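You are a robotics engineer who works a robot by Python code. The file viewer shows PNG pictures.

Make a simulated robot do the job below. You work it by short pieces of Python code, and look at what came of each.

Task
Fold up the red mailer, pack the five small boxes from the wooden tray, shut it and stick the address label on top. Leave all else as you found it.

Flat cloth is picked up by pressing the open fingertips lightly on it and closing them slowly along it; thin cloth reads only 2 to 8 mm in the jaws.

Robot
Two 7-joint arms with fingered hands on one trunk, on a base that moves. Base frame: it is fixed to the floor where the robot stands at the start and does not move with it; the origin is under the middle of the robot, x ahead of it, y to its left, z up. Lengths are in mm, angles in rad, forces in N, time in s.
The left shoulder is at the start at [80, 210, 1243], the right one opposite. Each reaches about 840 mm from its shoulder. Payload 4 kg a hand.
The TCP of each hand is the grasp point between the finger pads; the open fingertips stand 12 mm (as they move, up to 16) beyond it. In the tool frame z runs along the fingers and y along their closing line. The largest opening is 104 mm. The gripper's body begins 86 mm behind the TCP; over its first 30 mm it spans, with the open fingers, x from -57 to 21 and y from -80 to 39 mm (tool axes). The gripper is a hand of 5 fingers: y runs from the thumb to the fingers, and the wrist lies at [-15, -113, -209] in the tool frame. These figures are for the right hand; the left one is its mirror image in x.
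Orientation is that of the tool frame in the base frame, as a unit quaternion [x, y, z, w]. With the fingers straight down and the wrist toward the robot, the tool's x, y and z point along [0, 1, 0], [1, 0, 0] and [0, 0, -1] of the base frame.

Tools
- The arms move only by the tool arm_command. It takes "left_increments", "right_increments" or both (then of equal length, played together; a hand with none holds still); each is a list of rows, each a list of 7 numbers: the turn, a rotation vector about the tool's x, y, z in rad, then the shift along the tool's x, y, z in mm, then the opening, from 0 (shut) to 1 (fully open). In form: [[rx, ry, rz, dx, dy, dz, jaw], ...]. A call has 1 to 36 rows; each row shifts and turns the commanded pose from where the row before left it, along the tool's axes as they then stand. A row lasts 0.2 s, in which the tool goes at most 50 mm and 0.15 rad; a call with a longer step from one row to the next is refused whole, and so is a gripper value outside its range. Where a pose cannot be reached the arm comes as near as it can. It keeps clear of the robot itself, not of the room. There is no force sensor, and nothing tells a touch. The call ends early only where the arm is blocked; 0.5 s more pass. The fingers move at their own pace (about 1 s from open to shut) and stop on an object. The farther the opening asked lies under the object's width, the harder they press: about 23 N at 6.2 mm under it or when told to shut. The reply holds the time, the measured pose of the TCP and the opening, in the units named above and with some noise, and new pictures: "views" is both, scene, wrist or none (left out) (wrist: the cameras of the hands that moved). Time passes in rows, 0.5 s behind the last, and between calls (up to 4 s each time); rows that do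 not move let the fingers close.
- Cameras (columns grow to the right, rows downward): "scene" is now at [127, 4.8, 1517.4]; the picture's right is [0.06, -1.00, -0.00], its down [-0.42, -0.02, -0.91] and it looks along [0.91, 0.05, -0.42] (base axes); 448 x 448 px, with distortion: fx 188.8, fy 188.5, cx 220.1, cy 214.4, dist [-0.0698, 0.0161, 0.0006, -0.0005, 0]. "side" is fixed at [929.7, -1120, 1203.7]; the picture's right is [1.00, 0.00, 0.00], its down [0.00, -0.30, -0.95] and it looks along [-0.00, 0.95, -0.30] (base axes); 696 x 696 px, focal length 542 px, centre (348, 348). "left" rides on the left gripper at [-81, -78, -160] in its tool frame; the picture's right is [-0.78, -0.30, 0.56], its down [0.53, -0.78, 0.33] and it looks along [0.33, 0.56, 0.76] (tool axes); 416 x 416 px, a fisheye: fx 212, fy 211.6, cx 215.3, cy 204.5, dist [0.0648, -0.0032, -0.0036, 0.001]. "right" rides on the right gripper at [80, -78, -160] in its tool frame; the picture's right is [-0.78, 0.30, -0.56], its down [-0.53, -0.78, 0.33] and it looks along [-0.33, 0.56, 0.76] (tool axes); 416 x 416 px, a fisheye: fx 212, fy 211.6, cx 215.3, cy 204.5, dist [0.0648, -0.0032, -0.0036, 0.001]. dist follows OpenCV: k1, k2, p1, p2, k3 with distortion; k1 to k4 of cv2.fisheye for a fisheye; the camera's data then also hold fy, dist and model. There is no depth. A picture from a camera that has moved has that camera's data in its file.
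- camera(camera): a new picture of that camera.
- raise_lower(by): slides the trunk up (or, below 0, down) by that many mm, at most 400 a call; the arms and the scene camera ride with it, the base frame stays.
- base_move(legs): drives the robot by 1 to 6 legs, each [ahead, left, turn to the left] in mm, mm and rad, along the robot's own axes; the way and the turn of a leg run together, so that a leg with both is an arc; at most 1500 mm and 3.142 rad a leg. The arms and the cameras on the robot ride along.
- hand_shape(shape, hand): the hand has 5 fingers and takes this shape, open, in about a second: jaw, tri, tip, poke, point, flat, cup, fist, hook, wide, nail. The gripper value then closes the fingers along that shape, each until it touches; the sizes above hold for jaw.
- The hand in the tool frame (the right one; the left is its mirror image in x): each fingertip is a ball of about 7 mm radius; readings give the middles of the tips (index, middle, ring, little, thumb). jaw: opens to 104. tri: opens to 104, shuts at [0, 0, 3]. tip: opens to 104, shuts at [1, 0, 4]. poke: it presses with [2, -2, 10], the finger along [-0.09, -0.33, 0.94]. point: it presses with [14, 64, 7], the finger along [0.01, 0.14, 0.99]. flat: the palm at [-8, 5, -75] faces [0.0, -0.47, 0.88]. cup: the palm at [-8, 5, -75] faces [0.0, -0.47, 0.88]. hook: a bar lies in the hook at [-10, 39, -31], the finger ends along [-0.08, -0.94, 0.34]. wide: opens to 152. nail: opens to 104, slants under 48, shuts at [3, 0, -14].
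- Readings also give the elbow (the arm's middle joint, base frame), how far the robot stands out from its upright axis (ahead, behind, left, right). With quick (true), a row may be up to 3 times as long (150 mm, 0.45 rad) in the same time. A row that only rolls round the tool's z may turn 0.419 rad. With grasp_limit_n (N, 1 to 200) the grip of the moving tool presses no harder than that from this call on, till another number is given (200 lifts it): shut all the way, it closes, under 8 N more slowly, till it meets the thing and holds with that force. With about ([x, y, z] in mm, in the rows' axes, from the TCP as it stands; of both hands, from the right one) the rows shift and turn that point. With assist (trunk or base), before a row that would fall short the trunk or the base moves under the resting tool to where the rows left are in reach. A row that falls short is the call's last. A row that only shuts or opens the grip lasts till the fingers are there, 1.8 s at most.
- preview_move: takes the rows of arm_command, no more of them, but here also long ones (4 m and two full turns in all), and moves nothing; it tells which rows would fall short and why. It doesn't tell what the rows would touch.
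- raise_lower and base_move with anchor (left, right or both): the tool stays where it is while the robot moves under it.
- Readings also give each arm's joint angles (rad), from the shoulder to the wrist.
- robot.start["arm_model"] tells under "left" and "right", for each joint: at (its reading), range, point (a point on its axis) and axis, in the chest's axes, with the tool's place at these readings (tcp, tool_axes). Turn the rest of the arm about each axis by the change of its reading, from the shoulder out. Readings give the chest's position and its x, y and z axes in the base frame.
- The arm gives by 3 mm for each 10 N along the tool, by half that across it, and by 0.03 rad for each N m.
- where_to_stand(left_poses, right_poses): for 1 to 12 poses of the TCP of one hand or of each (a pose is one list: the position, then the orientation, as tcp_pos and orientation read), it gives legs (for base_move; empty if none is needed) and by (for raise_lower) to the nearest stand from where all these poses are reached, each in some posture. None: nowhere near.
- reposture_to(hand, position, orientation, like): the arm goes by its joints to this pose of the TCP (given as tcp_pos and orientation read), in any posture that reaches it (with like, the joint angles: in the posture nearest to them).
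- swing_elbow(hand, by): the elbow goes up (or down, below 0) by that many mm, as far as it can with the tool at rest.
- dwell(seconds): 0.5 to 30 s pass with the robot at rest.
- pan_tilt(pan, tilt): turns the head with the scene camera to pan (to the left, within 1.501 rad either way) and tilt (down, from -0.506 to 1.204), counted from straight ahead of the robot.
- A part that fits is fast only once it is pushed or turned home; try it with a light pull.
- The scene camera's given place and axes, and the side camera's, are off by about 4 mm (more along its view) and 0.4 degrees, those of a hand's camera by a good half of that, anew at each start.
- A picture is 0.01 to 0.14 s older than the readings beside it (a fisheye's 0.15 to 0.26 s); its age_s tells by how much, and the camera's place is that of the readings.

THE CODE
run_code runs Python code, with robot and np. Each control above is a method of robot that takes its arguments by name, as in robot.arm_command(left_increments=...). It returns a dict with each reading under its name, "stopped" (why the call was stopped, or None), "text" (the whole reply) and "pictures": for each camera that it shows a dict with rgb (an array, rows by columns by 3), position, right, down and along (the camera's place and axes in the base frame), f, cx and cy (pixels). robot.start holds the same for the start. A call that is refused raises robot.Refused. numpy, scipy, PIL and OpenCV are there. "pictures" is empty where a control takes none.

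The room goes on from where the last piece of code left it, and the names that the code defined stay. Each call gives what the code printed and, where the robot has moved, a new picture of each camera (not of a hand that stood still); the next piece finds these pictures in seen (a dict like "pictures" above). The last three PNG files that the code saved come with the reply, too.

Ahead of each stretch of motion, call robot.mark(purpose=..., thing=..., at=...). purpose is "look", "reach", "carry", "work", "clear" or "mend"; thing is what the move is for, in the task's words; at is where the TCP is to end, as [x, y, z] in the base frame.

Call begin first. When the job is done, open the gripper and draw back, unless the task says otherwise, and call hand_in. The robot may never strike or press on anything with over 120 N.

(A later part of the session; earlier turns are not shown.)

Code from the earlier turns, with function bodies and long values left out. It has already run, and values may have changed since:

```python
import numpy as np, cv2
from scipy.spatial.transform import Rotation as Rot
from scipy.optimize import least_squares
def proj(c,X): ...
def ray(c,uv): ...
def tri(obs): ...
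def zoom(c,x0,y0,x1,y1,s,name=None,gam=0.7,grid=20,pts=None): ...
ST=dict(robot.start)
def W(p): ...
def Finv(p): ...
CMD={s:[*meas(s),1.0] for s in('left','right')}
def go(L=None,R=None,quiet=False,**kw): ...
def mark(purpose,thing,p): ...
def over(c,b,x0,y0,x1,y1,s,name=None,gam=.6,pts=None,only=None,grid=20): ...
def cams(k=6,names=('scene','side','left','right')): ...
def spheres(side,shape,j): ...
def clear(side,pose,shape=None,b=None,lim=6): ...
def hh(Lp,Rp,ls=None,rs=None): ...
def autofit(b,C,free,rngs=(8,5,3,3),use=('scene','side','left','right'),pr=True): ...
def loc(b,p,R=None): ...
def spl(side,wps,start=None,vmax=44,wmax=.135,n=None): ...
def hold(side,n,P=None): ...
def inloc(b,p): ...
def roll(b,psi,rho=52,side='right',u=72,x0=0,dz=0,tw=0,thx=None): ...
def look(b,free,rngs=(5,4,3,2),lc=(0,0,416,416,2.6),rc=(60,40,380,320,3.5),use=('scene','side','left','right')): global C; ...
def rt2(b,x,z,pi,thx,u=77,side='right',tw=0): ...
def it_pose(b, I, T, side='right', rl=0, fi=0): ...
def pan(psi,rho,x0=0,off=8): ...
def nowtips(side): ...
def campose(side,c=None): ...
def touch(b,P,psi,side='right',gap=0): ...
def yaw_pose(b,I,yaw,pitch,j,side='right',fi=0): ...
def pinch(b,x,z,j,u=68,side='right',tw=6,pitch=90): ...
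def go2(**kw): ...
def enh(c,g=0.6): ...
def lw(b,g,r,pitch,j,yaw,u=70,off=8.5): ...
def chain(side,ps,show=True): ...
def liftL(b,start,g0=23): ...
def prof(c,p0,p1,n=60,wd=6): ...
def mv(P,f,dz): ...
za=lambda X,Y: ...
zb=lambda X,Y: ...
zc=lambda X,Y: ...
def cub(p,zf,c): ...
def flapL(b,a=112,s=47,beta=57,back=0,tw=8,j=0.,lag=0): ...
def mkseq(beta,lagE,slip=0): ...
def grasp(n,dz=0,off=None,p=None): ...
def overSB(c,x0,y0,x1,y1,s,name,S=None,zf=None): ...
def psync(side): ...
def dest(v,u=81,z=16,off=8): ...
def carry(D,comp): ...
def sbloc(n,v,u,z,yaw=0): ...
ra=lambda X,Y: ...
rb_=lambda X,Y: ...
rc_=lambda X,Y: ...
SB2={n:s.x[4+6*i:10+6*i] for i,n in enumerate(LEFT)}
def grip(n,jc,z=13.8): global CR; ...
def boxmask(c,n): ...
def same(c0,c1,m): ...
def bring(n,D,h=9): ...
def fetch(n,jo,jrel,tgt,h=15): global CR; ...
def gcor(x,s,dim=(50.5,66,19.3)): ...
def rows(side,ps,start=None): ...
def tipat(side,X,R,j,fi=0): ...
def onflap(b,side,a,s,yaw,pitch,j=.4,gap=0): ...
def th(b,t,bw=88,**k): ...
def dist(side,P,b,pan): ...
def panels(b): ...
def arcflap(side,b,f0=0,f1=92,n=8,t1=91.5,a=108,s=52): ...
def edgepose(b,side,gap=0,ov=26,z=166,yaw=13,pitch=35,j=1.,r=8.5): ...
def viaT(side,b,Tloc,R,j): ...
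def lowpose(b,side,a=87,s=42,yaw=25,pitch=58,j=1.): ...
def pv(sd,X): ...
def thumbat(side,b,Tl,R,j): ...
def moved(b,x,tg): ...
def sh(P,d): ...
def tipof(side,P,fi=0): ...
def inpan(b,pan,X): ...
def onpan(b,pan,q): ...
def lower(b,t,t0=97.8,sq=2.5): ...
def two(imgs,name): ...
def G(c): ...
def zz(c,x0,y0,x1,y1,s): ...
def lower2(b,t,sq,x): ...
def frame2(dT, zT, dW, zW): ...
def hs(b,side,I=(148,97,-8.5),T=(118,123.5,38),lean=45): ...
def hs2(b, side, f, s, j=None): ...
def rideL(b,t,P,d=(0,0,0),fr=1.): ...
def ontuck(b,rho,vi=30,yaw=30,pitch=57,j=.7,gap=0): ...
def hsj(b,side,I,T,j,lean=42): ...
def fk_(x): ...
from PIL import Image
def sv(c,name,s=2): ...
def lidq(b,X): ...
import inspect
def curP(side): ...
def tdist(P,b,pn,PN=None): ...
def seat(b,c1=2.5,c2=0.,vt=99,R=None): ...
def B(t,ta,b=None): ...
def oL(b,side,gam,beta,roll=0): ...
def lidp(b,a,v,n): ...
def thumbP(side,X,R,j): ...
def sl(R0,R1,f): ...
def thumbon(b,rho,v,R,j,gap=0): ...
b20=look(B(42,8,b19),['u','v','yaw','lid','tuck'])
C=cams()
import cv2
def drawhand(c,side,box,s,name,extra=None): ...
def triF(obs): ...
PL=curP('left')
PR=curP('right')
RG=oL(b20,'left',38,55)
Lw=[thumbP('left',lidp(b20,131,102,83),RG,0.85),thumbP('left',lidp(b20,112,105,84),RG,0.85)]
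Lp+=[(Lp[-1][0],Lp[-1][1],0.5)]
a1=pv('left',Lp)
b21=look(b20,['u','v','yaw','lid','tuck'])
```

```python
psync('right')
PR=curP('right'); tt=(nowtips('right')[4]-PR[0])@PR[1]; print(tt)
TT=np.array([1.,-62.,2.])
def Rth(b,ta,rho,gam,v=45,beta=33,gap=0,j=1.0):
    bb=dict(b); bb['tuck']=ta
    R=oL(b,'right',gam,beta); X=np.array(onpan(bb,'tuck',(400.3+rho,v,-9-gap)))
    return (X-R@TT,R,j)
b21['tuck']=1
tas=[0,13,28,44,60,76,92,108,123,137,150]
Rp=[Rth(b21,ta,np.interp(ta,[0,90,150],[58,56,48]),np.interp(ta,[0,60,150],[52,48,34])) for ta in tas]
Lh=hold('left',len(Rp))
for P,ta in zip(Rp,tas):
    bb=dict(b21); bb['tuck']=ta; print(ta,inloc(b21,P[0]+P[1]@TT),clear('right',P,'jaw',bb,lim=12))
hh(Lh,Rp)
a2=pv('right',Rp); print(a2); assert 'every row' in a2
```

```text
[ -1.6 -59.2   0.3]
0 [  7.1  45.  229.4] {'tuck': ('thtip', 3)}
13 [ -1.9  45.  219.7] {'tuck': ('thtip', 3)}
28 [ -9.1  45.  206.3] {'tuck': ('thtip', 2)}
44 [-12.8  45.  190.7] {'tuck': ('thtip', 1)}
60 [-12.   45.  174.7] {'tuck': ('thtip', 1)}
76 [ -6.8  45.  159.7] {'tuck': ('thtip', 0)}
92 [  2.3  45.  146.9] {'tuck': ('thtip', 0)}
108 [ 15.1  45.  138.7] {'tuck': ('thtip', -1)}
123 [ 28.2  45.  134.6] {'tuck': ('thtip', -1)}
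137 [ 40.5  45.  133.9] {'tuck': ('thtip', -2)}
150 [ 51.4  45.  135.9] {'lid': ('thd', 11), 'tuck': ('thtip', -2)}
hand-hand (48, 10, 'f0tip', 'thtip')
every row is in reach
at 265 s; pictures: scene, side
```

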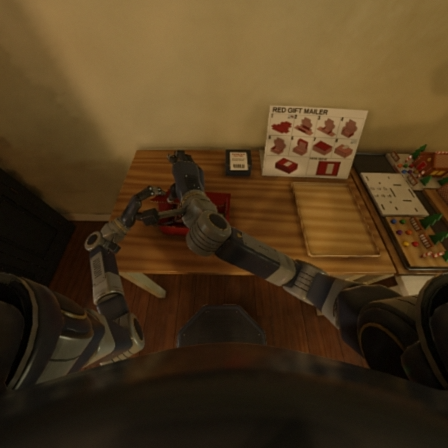

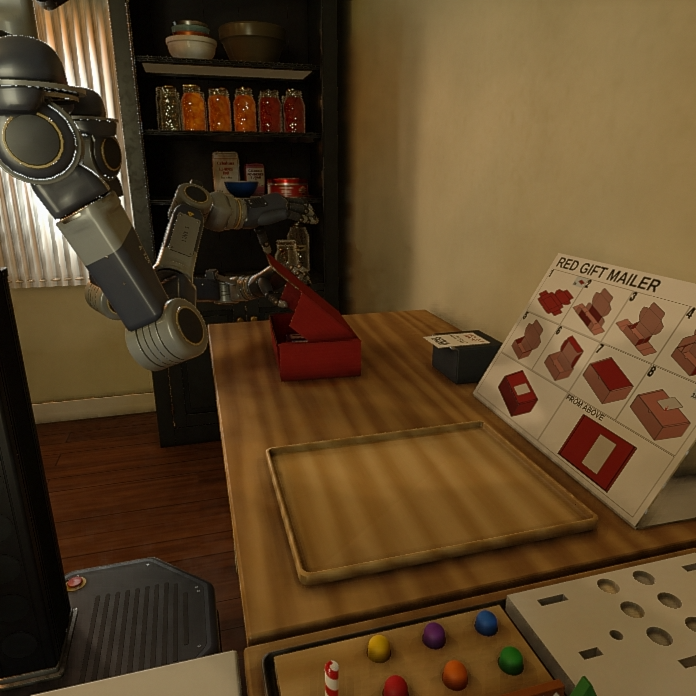

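```python
mark('work','tuck flap of the red mailer',Rp[7][0])
go2(R=Rp[:8])
bb=dict(b21); bb['tuck']=108
b22=look(bb,['u','v','yaw','lid','tuck'])
print({k:round(b22[k],1) for k in ['u','v','yaw','lid','tuck']})
print([lidq(b22,t) for t in nowtips('left')])
over(C['side'],b22,235,235,375,385,7,name='a.png')
over(C['right'],b22,40,130,340,400,3.6,name='b.png')
```

```text
t 266.8
left p [175.6  64.6 133.8] err [ 1.4 -0.7  1.2] rot [-1.1  0.1 -0.1] w 58.5 jaw q [1.105, 0.166, -0.595, 1.251, 1.918, -1.374, -1.262] el [-229.  101.  143.]
right p [170.4  -0.  187.1] err [-1.6 -1.5  0.6] rot [-0.   0.1  0.7] w 104.3 wide q [0.038, 0.227, -1.112, 1.62, -1.236, -0.74, 1.749] el [-171. -372.  148.]
{'u': '114.9±0.3', 'v': '-33.8±0.4', 'yaw': '-6.3±0.2', 'lid': '50.5±0.6', 'tuck': '-61.3±26.7'} {'scene': 132, 'side': 185, 'left': 107, 'right': 40} med 0.51
{'u': 114.9, 'v': -33.8, 'yaw': -6.3, 'lid': 50.5, 'tuck': -61.3}
[array([129.6,  99.9,  -4.3]), array([115.4, 110.1,  -4.6]), array([103.3, 123.1,  -0.5]), array([100.1, 142. ,  -0.6]), array([121.1, 103.3,  67.3])]
at 267 s; pictures: scene, right, side, c.png, a.png, b.png
```

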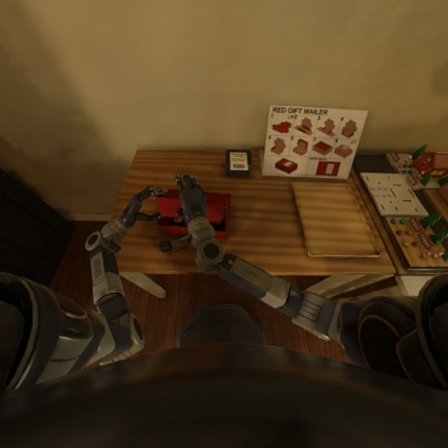

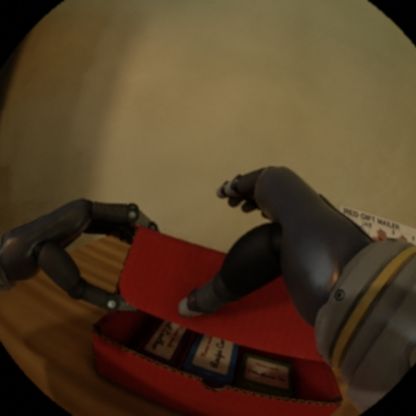

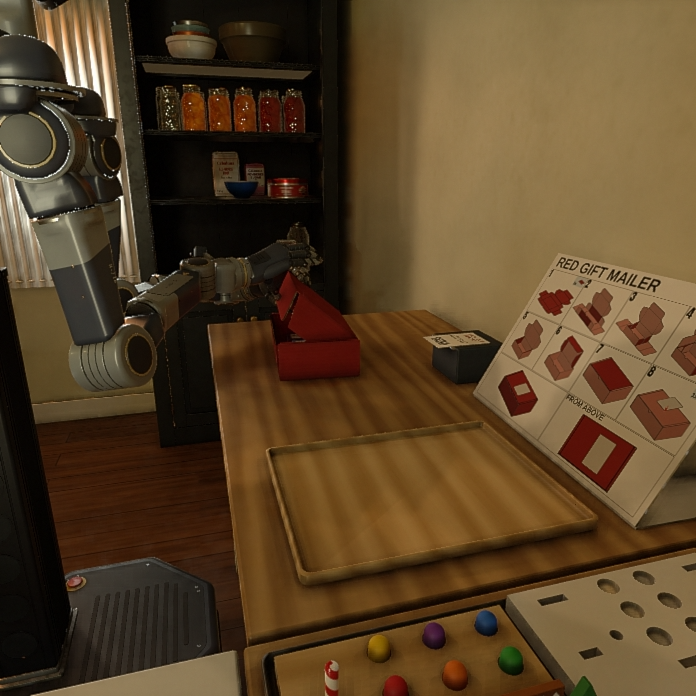

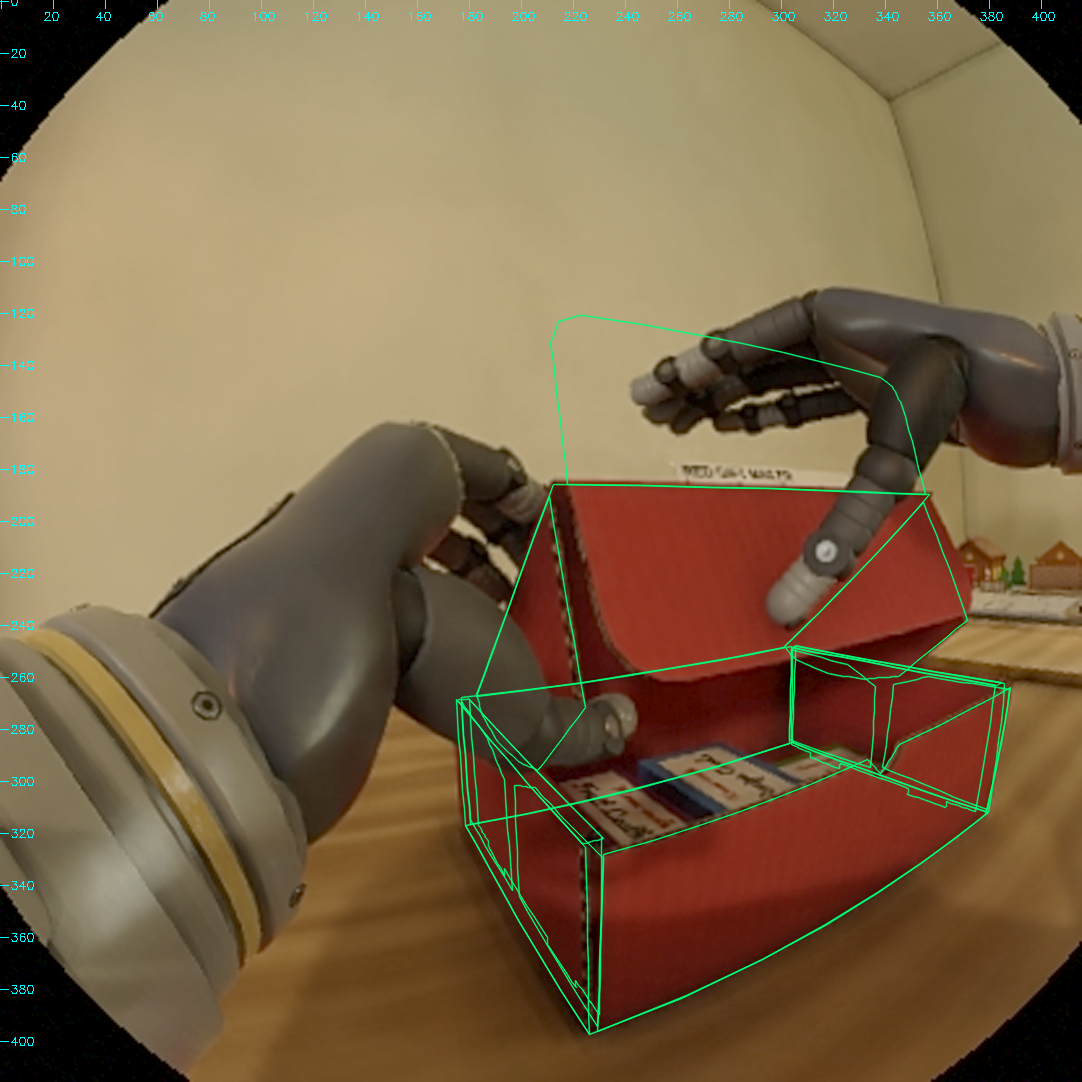

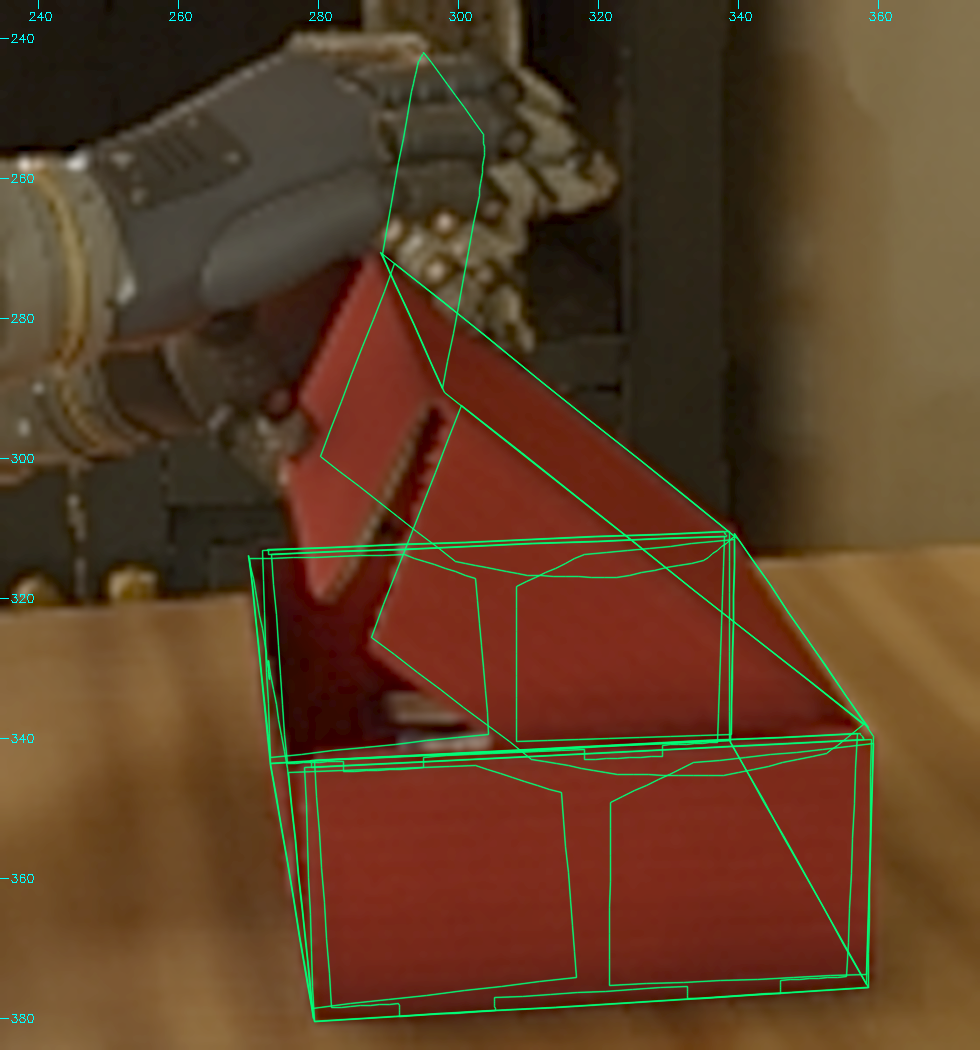

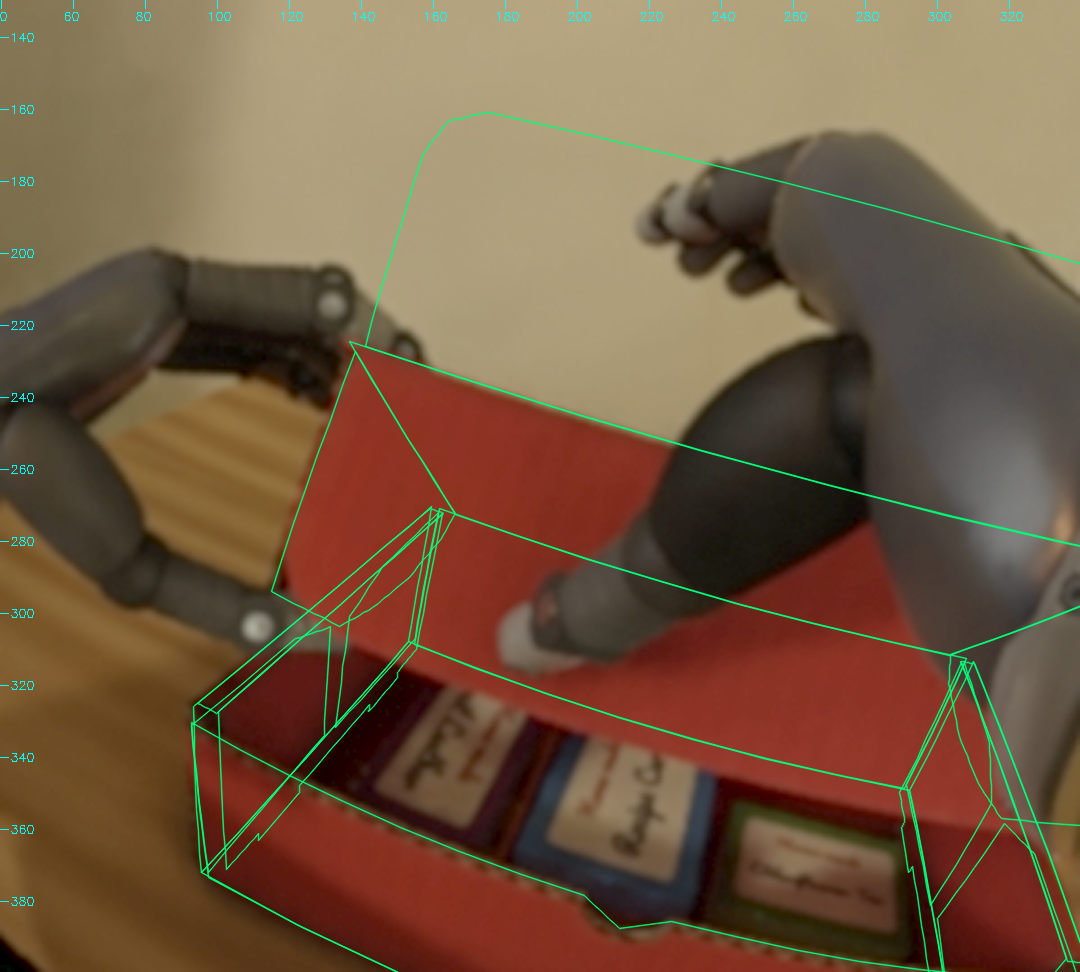

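```python
C=cams()
b22['tuck']=100
b22=autofit(b22,C,['u','v','yaw','lid'],rngs=(3,2))
PR=curP('right'); X=nowtips('right')[4]
from scipy.optimize import brentq
def tq(ta): 
    bb=dict(b22); bb['tuck']=ta; return np.array(inpan(bb,'tuck',X))-[400.3,0,0]
ta=brentq(lambda t:tq(t)[2]+9.5,80,120); print('tuck from thumb',ta,tq(ta)); b22['tuck']=ta
over(C['left'],b22,190,170,400,350,5,name='a.png')
# grid at box-top height
def grid_over(c,b,z,box,s,name,us=(0,10,20,30),vs=(-110,-100,100,110)):
    x0,y0,x1,y1=box
    im=np.asarray(c['rgb']).astype(float)[y0:y1,x0:x1]/255
    im=(np.clip(im*1.6,0,1)**0.65*255).astype('uint8'); im=cv2.resize(im,None,fx=s,fy=s,interpolation=cv2.INTER_CUBIC)
    def ln(Ps):
        q=np.array([np.array(proj(c,W(loc(b,p)))).ravel() for p in Ps]); q=((q-[x0-.5,y0-.5])*s).astype(np.int32); cv2.polylines(im,[q],False,(0,255,120),1)
    for u in us: ln([(u,v,z) for v in np.linspace(-115,115,24)])
    for v in vs: ln([(u,v,z) for u in np.linspace(0,160,17)])
    Image.fromarray(im).save(name)
grid_over(C['right'],b22,33,(110,300,330,410),5,'b.png',us=(0,20,40))
print(SB2 if len(str(SB2))<1500 else list(SB2))
```

```text
{'u': '114.7±0.2', 'v': '-33.9±0.4', 'yaw': '-6.2±0.1', 'lid': '50.3±0.2'} {'scene': 163, 'side': 191, 'left': 132, 'right': 50} med 0.47
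tuck from thumb 107.12476417193922 [50.9 40.  -9.5]
{'purple': array([ 153.6, -659.3,  -12.7,   99.1,   44.2,   12.6]), 'brown': array([ 276.3, -665.3,  -13.9,   89.1,   53.7,   18.8]), 'blue': array([ 295.7, -535.8,  -24.8,   89.9,   56.8,   13.3]), 'green': array([ 199.5, -528.6,   -6.9,   53.9,   68.7,   19.1])}
at 267 s; pictures: scene, side, a.png, b.png
```

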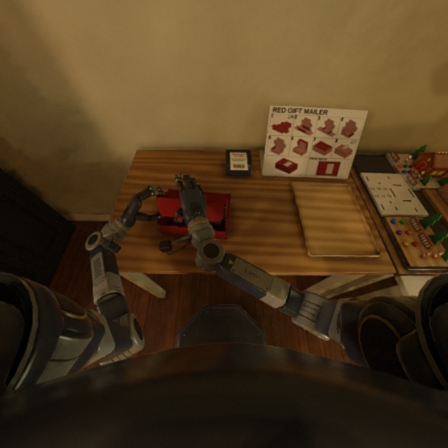

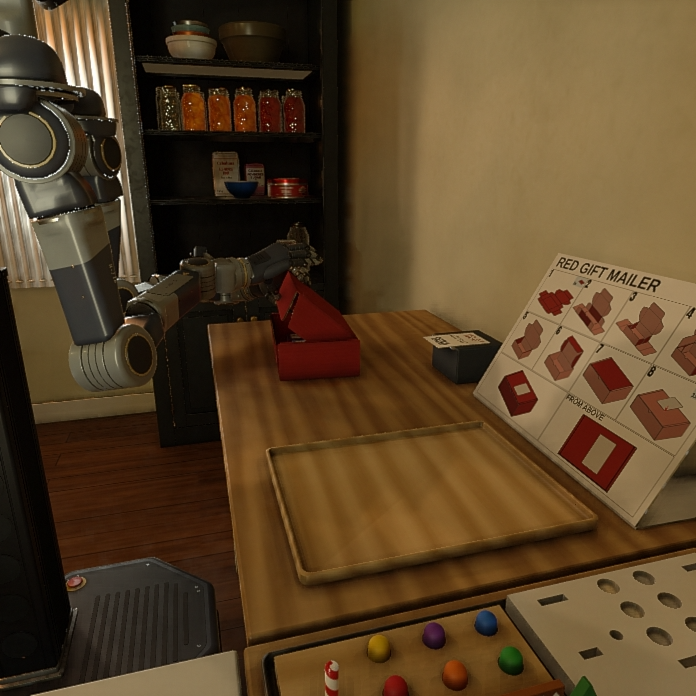

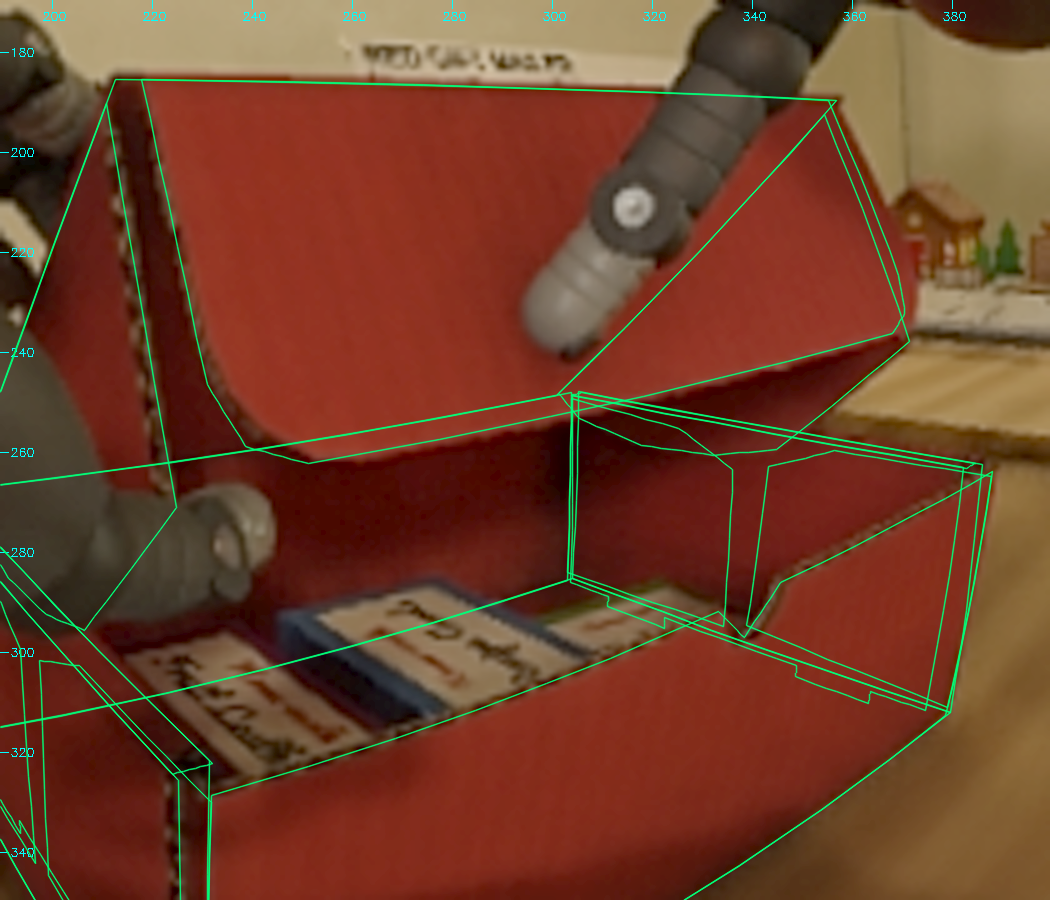

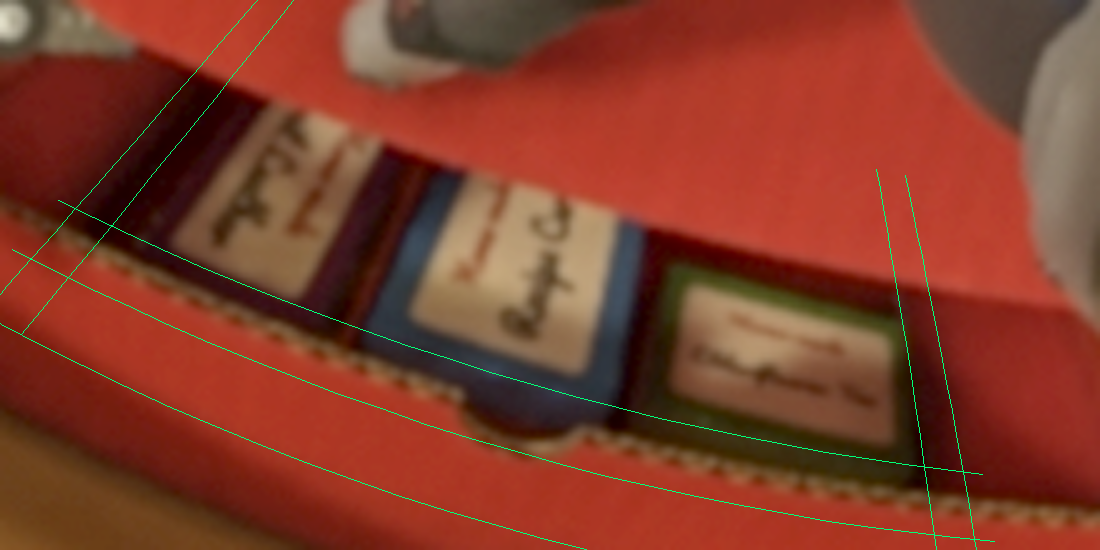

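```python
psync('left'); psync('right')
b22['tuck']=104.5
th0=180-89-b22['lid']; print(th0)
PLc=curP('left'); print('width',ST['left_width'],[lidq(b22,t) for t in nowtips('left')])
def rolledL(b,t,psi,gam):
    R=oL(b,'left',gam,55); ax=Rot.from_euler('z',b['yaw'],degrees=True).apply([np.cos(np.radians(gam)),0,-np.sin(np.radians(gam))])
    return Rot.from_rotvec(ax*np.radians(psi)).as_matrix()@R
def onlidL(b,t,a,v,R,j,gap=0):
    bb=B(t,b['tuck'],b); P=tipat('left',lidp(bb,a,v,-8.5),R,j,0)
    qs=[lidq(bb,tipof('left',P,i)) for i in range(4)]
    n=max(q[2] for q in qs if q[1]<118)
    return tipat('left',lidp(bb,a,v,-8.5-(n+8.5)-gap),R,j,0)
plan=[(th0,128,101,0,38,0.76,0),(th0,128,100,14,38,0.76,1),(th0,129,98,28,37,0.76,1),(th0-2,130,96,38,35,0.76,0),(35,131,94,44,32,0.76,0),(31,132,93,46,29,0.76,0)]
Lw=[onlidL(b22,t,a,v,rolledL(b22,t,psi,gam),j,gap) for t,a,v,psi,gam,j,gap in plan]
for P,p in zip(Lw,plan):
    bb=B(p[0],105,b22); print(p[0],'thumb',lidq(bb,tipof('left',P,4)),inloc(bb,tipof('left',P,4)),'wrist',P[0]+P[1]@np.array([15,-113,-209]),clear('left',P,'jaw',bb,lim=10))
more=[(26,134,92,46,25),(21,136,91,46,22),(10,138,90,46,18),(-1,140,90,46,15)]
Lm=[onlidL(b22,t,a,v,rolledL(b22,t,psi,gam),0.76) for t,a,v,psi,gam in more]
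for P,p in zip(Lm,more):
    bb=B(p[0],95,b22); print(p[0],'thumb',inloc(bb,tipof('left',P,4)),'wrist',P[0]+P[1]@np.array([15,-113,-209]),clear('left',P,'jaw',bb,lim=10))
print(pv('left',spl('left',Lw+Lm)))
```

```text
40.695401560478864
width 58.5 [array([129.4,  99.9,  -4.2]), array([115.1, 110. ,  -4.5]), array([103. , 123.1,  -0.4]), array([ 99.8, 141.9,  -0.6]), array([120.6, 103.3,  67.5])]
40.695401560478864 thumb [119.2 105.1  84.5] [ 19.2 105.1  92.2] wrist [ 39.  262.8 107.3] {'lid': ('f0d', 0), 'dL': ('f0d', 0)}
40.695401560478864 thumb [119.4 126.6  79.7] [ 22.2 126.6  95.9] wrist [ 73.5 291.3 147.3] {'lid': ('f0tip', 1), 'dL': ('f0d', 4), 'oL': ('thtip', 9), 'sL': ('thtip', 9)}
40.695401560478864 thumb [119.4 145.4  70.5] [ 28.2 145.4 102.9] wrist [108.7 305.5 190.2] {'lid': ('f0tip', 1), 'dL': ('f0d', 8)}
38.695401560478864 thumb [121.  156.7  62. ] [ 31.4 156.7 105.7] wrist [128.1 307.1 217.4] {'lid': ('f0tip', 1), 'dL': ('f0d', 10)}
35 thumb [123.2 161.8  55.4] [ 31.9 161.8 103.8] wrist [132.6 304.4 228.4] {'lid': ('f0tip', 0)}
31 thumb [125.4 163.   53.1] [ 29.8 163.   97.5] wrist [126.8 303.3 224.7] {'lid': ('f0tip', 0)}
26 thumb [ 25.8 162.   87. ] wrist [114.1 303.7 210.1] {'lid': ('f0tip', 1)}
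21 thumb [ 21.7 161.   76.2] wrist [103.5 303.9 195.8] {'lid': ('f0tip', 1)}
10 thumb [ 15.3 160.   50.7] wrist [ 89.  304.4 165.2] {'lid': ('f0tip', 1)}
-1 thumb [ 12.8 160.   23.7] wrist [ 80.6 305.3 134. ] {'lid': ('f0tip', 1)}
every row is in reach
at 267 s; pictures: scene, side
```

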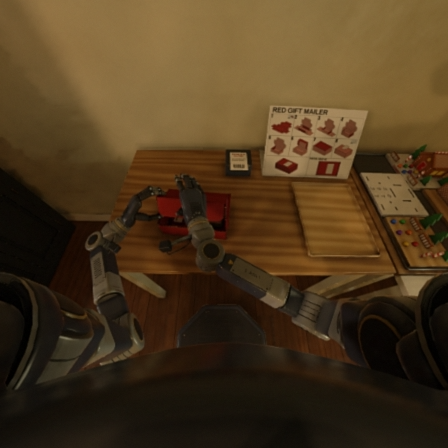

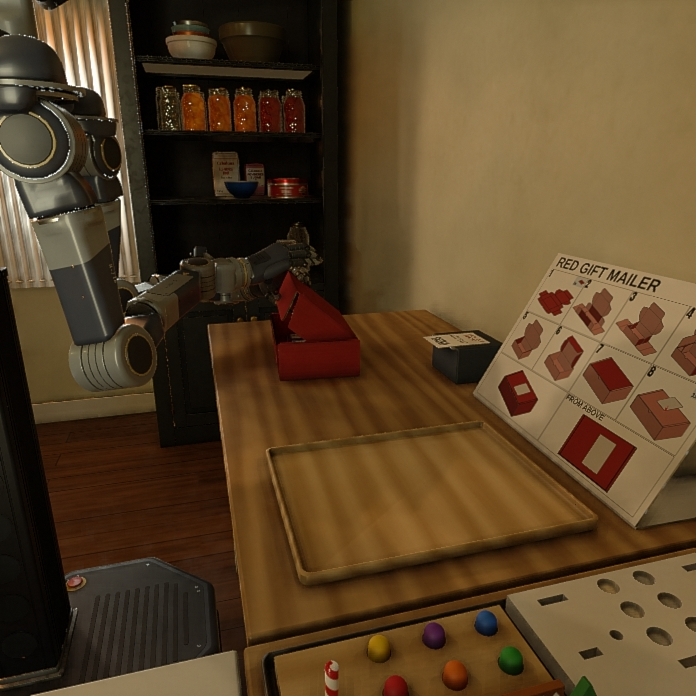

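```python
PR=curP('right'); TT=(nowtips('right')[4]-PR[0])@PR[1]; print(TT)
plan=[(th0,128,101,4,38,0.74,0),(th0,128,100,11,38,0.76,1),(th0,129,99,18.5,38,0.76,1),(th0,129,97,26,37.5,0.76,0.5),(th0-1,130,95,33.5,36.5,0.76,0),(38,130,95,40,35,0.76,0),(34.5,130,95,44,32.5,0.76,0),(31,130,95,46,30,0.76,0)]
Lp=[onlidL(b22,t,a,v,rolledL(b22,t,psi,gam),j,gap) for t,a,v,psi,gam,j,gap in plan]
Rp=[Rth(B(p[0],0,b22),ta,rho,41,v=40) for p,ta,rho in zip(plan,[107,107,107,107,107.5,108.5,109.5,110],[51,51,51,51,51,50.5,50,49.5])]
print(np.array(Rp[0][0])-CMD['right'][0], np.degrees(Rot.from_matrix(Rp[0][1].T@CMD['right'][1]).magnitude()))
print(np.array(Lp[0][0])-CMD['left'][0], np.degrees(Rot.from_matrix(Lp[0][1].T@CMD['left'][1]).magnitude()))
for P,p in zip(Lp,plan): print(clear('left',P,'jaw',B(p[0],105,b22),lim=7))
hh(Lp,Rp)
a1=pv('left',Lp); a2=pv('right',Rp); print(a1,a2)
assert 'every row' in a1 and 'every row' in a2
mark('work','lid of the red mailer',Lp[-1][0])
go2(L=Lp,R=Rp)
b23=look(B(31,106,b22),['u','v','yaw','lid'])
print({k:round(b23[k],1) for k in ['u','v','yaw','lid','tuck']})
over(C['side'],b23,235,235,375,385,7,name='a.png')
over(C['right'],b23,40,130,340,400,3.6,name='b.png')
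```

```text
[ -0.9 -60.1   2.5]
[ 0.4 -0.3 -0.3] 1.4376839364823724
[-1.2  5.8 -2.4] 5.394996548375317
{'lid': ('f0tip', 0), 'dL': ('f0d', 1)}
{'lid': ('f0tip', 1), 'dL': ('f0d', 4)}
{'lid': ('f0tip', 1), 'dL': ('f0d', 5)}
{'lid': ('f0tip', 1)}
{'lid': ('f0tip', 0)}
{'lid': ('f0tip', 1)}
{'lid': ('f0tip', 0)}
{'lid': ('f0tip', 1)}
hand-hand (56, 7, 'f1d', 'f0tip')
every row is in reach every row is in reach
t 269.5
left p [175.9  94.5 128.3] err [0.8 1.8 1.1] rot [-0.   0.4 -0.1] w 80.9 jaw q [1.026, 0.632, -0.777, 1.155, 1.723, -1.621, -1.473] el [-159.  219.  190.]
right p [164.    1.3 161.1] err [-1.4  1.1  0.1] rot [0.  0.2 0.5] w 95.6 wide q [0.026, 0.195, -1.122, 1.557, -1.342, -0.764, 1.861] el [-184. -369.  145.]
{'u': '127.3±0.2', 'v': '-36.6±0.3', 'yaw': '-3.7±0.1', 'lid': '59.5±0.1'} {'scene': 203, 'side': 166, 'left': 130, 'right': 85} med 0.3
{'u': 127.3, 'v': -36.6, 'yaw': -3.7, 'lid': 59.5, 'tuck': 106}
at 270 s; pictures: scene, right, left, side, c.png, a.png, b.png
```

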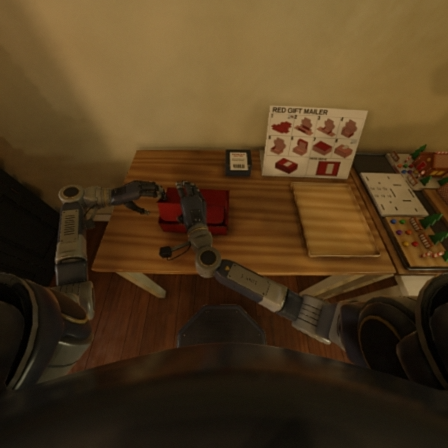

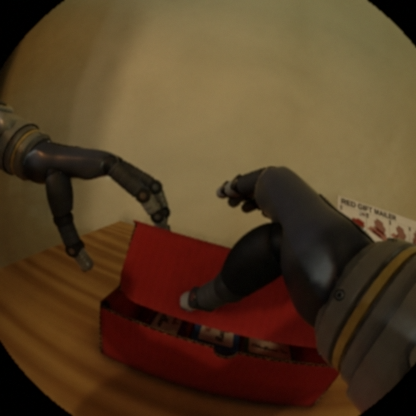

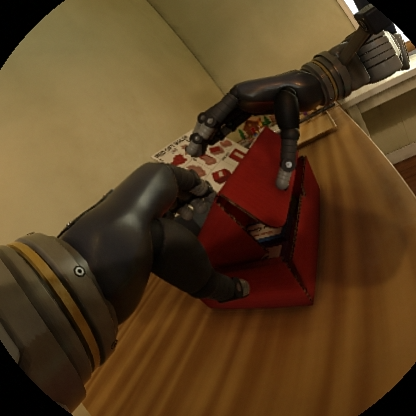

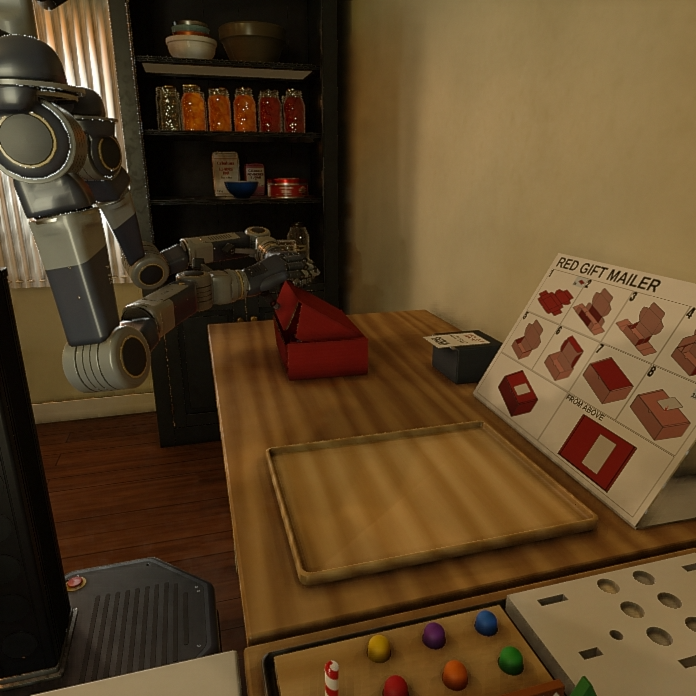

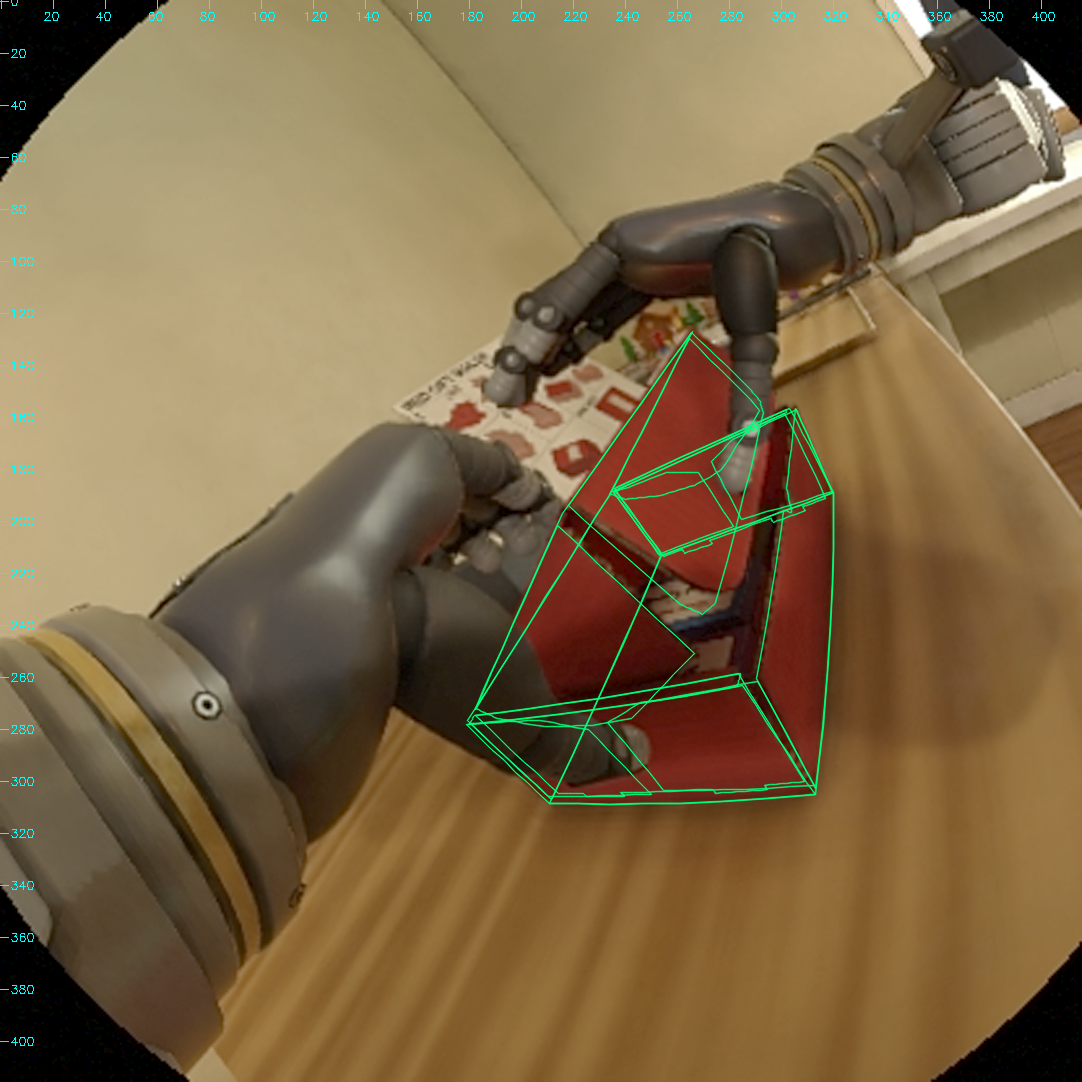

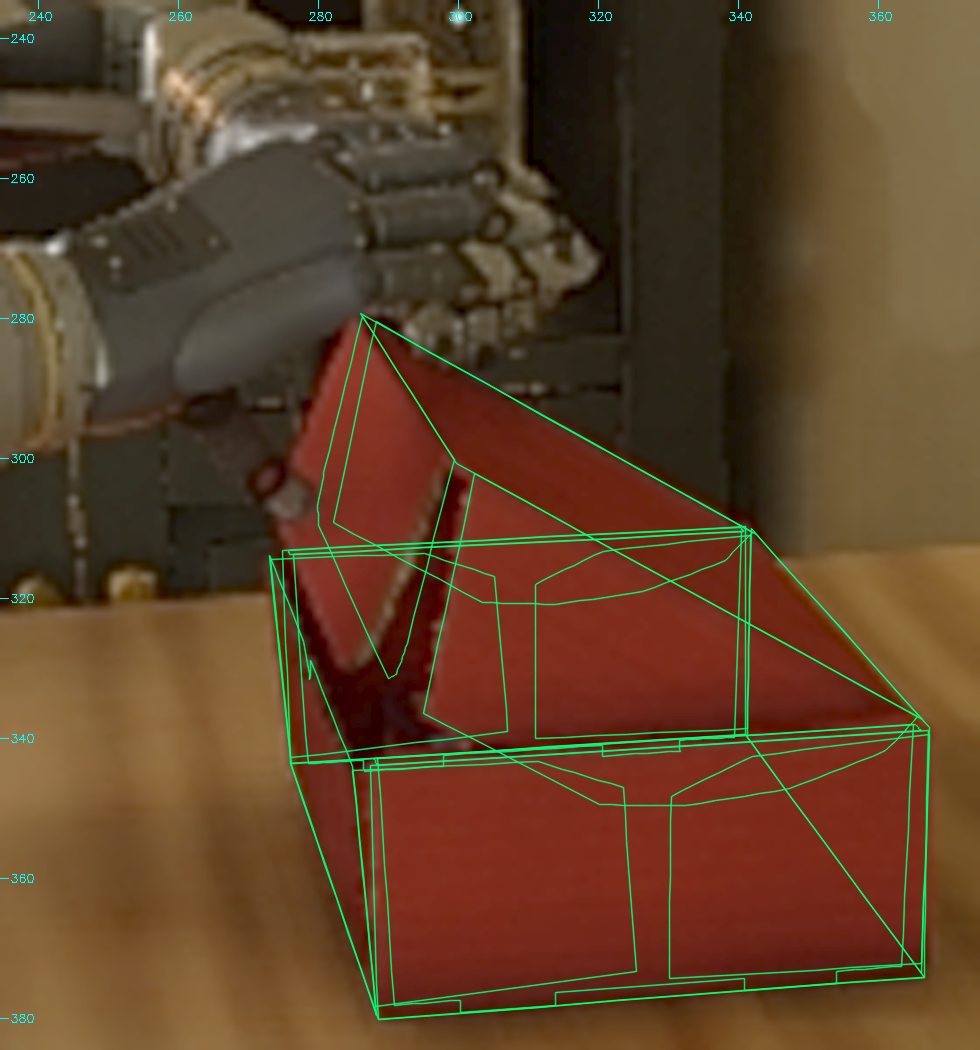

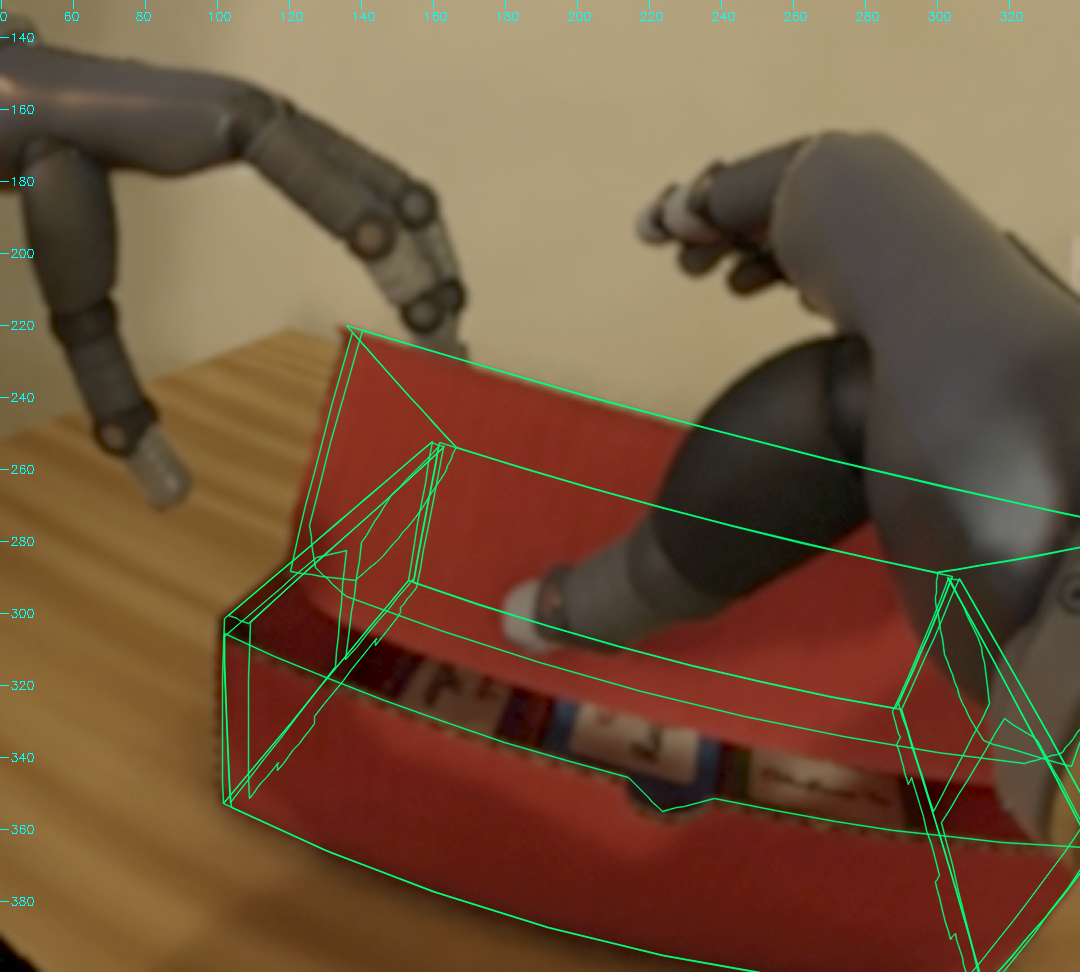

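```python
C=cams()
zoom(C['left'],235,130,325,290,6.5,name='b.png',grid=10)
XR=nowtips('right'); XL=nowtips('left')
for ta in (92,94,96,98):
    bb=dict(b23); bb['tuck']=ta; print(ta,np.array(inpan(bb,'tuck',XR[4]))-[400.3,0,0])
print([lidq(b23,t) for t in XL]); print([lidq(b23,t) for t in XR])
PR=curP('right'); print((XR[4]-PR[0])@PR[1],(XR[0]-PR[0])@PR[1])
b23['tuck']=95
over(C['left'],b23,200,120,330,310,5.5,name='a.png',only=['tuck','fw','lid'])
over(C['side'],b23,260,270,330,350,12,name='c.png',only=['tuck','fw','lid'])
print(robot.start['arm_model']['left']['range'],robot.start['arm_model']['right']['range'])
```

```text
92 [51.9 42.9 -2.3]
94 [51.8 42.9 -4.1]
96 [51.7 42.9 -5.9]
98 [51.4 42.9 -7.7]
[array([139.2,  93.4,  -4.5]), array([124.4, 100.9, -11.2]), array([113.3, 108.9, -20.3]), array([109.9, 122.7, -36.5]), array([129.3, 166.7,  57.5])]
[array([143.2,  44.1, -61.8]), array([134.1,  30.1, -60.4]), array([128.2,  13.7, -59.2]), array([136.4,  -9. , -56.6]), array([160.5,  42.9,  52. ])]
[ -1.  -54.6   3.1] [ 4.6 60.4  4. ]
[[-1.8675, 1.8675], [-1.15192, 2.16421], [-2.56563, 2.56563], [0.03491, 2.56563], [-2.86234, 2.86234], [-2.00713, 2.00713], [-3.00197, 3.00197]] [[-1.8675, 1.8675], [-1.15192, 2.16421], [-2.56563, 2.56563], [0.03491, 2.56563], [-2.86234, 2.86234], [-2.00713, 2.00713], [-3.00197, 3.00197]]
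at 270 s; pictures: scene, side, b.png, a.png, c.png
```

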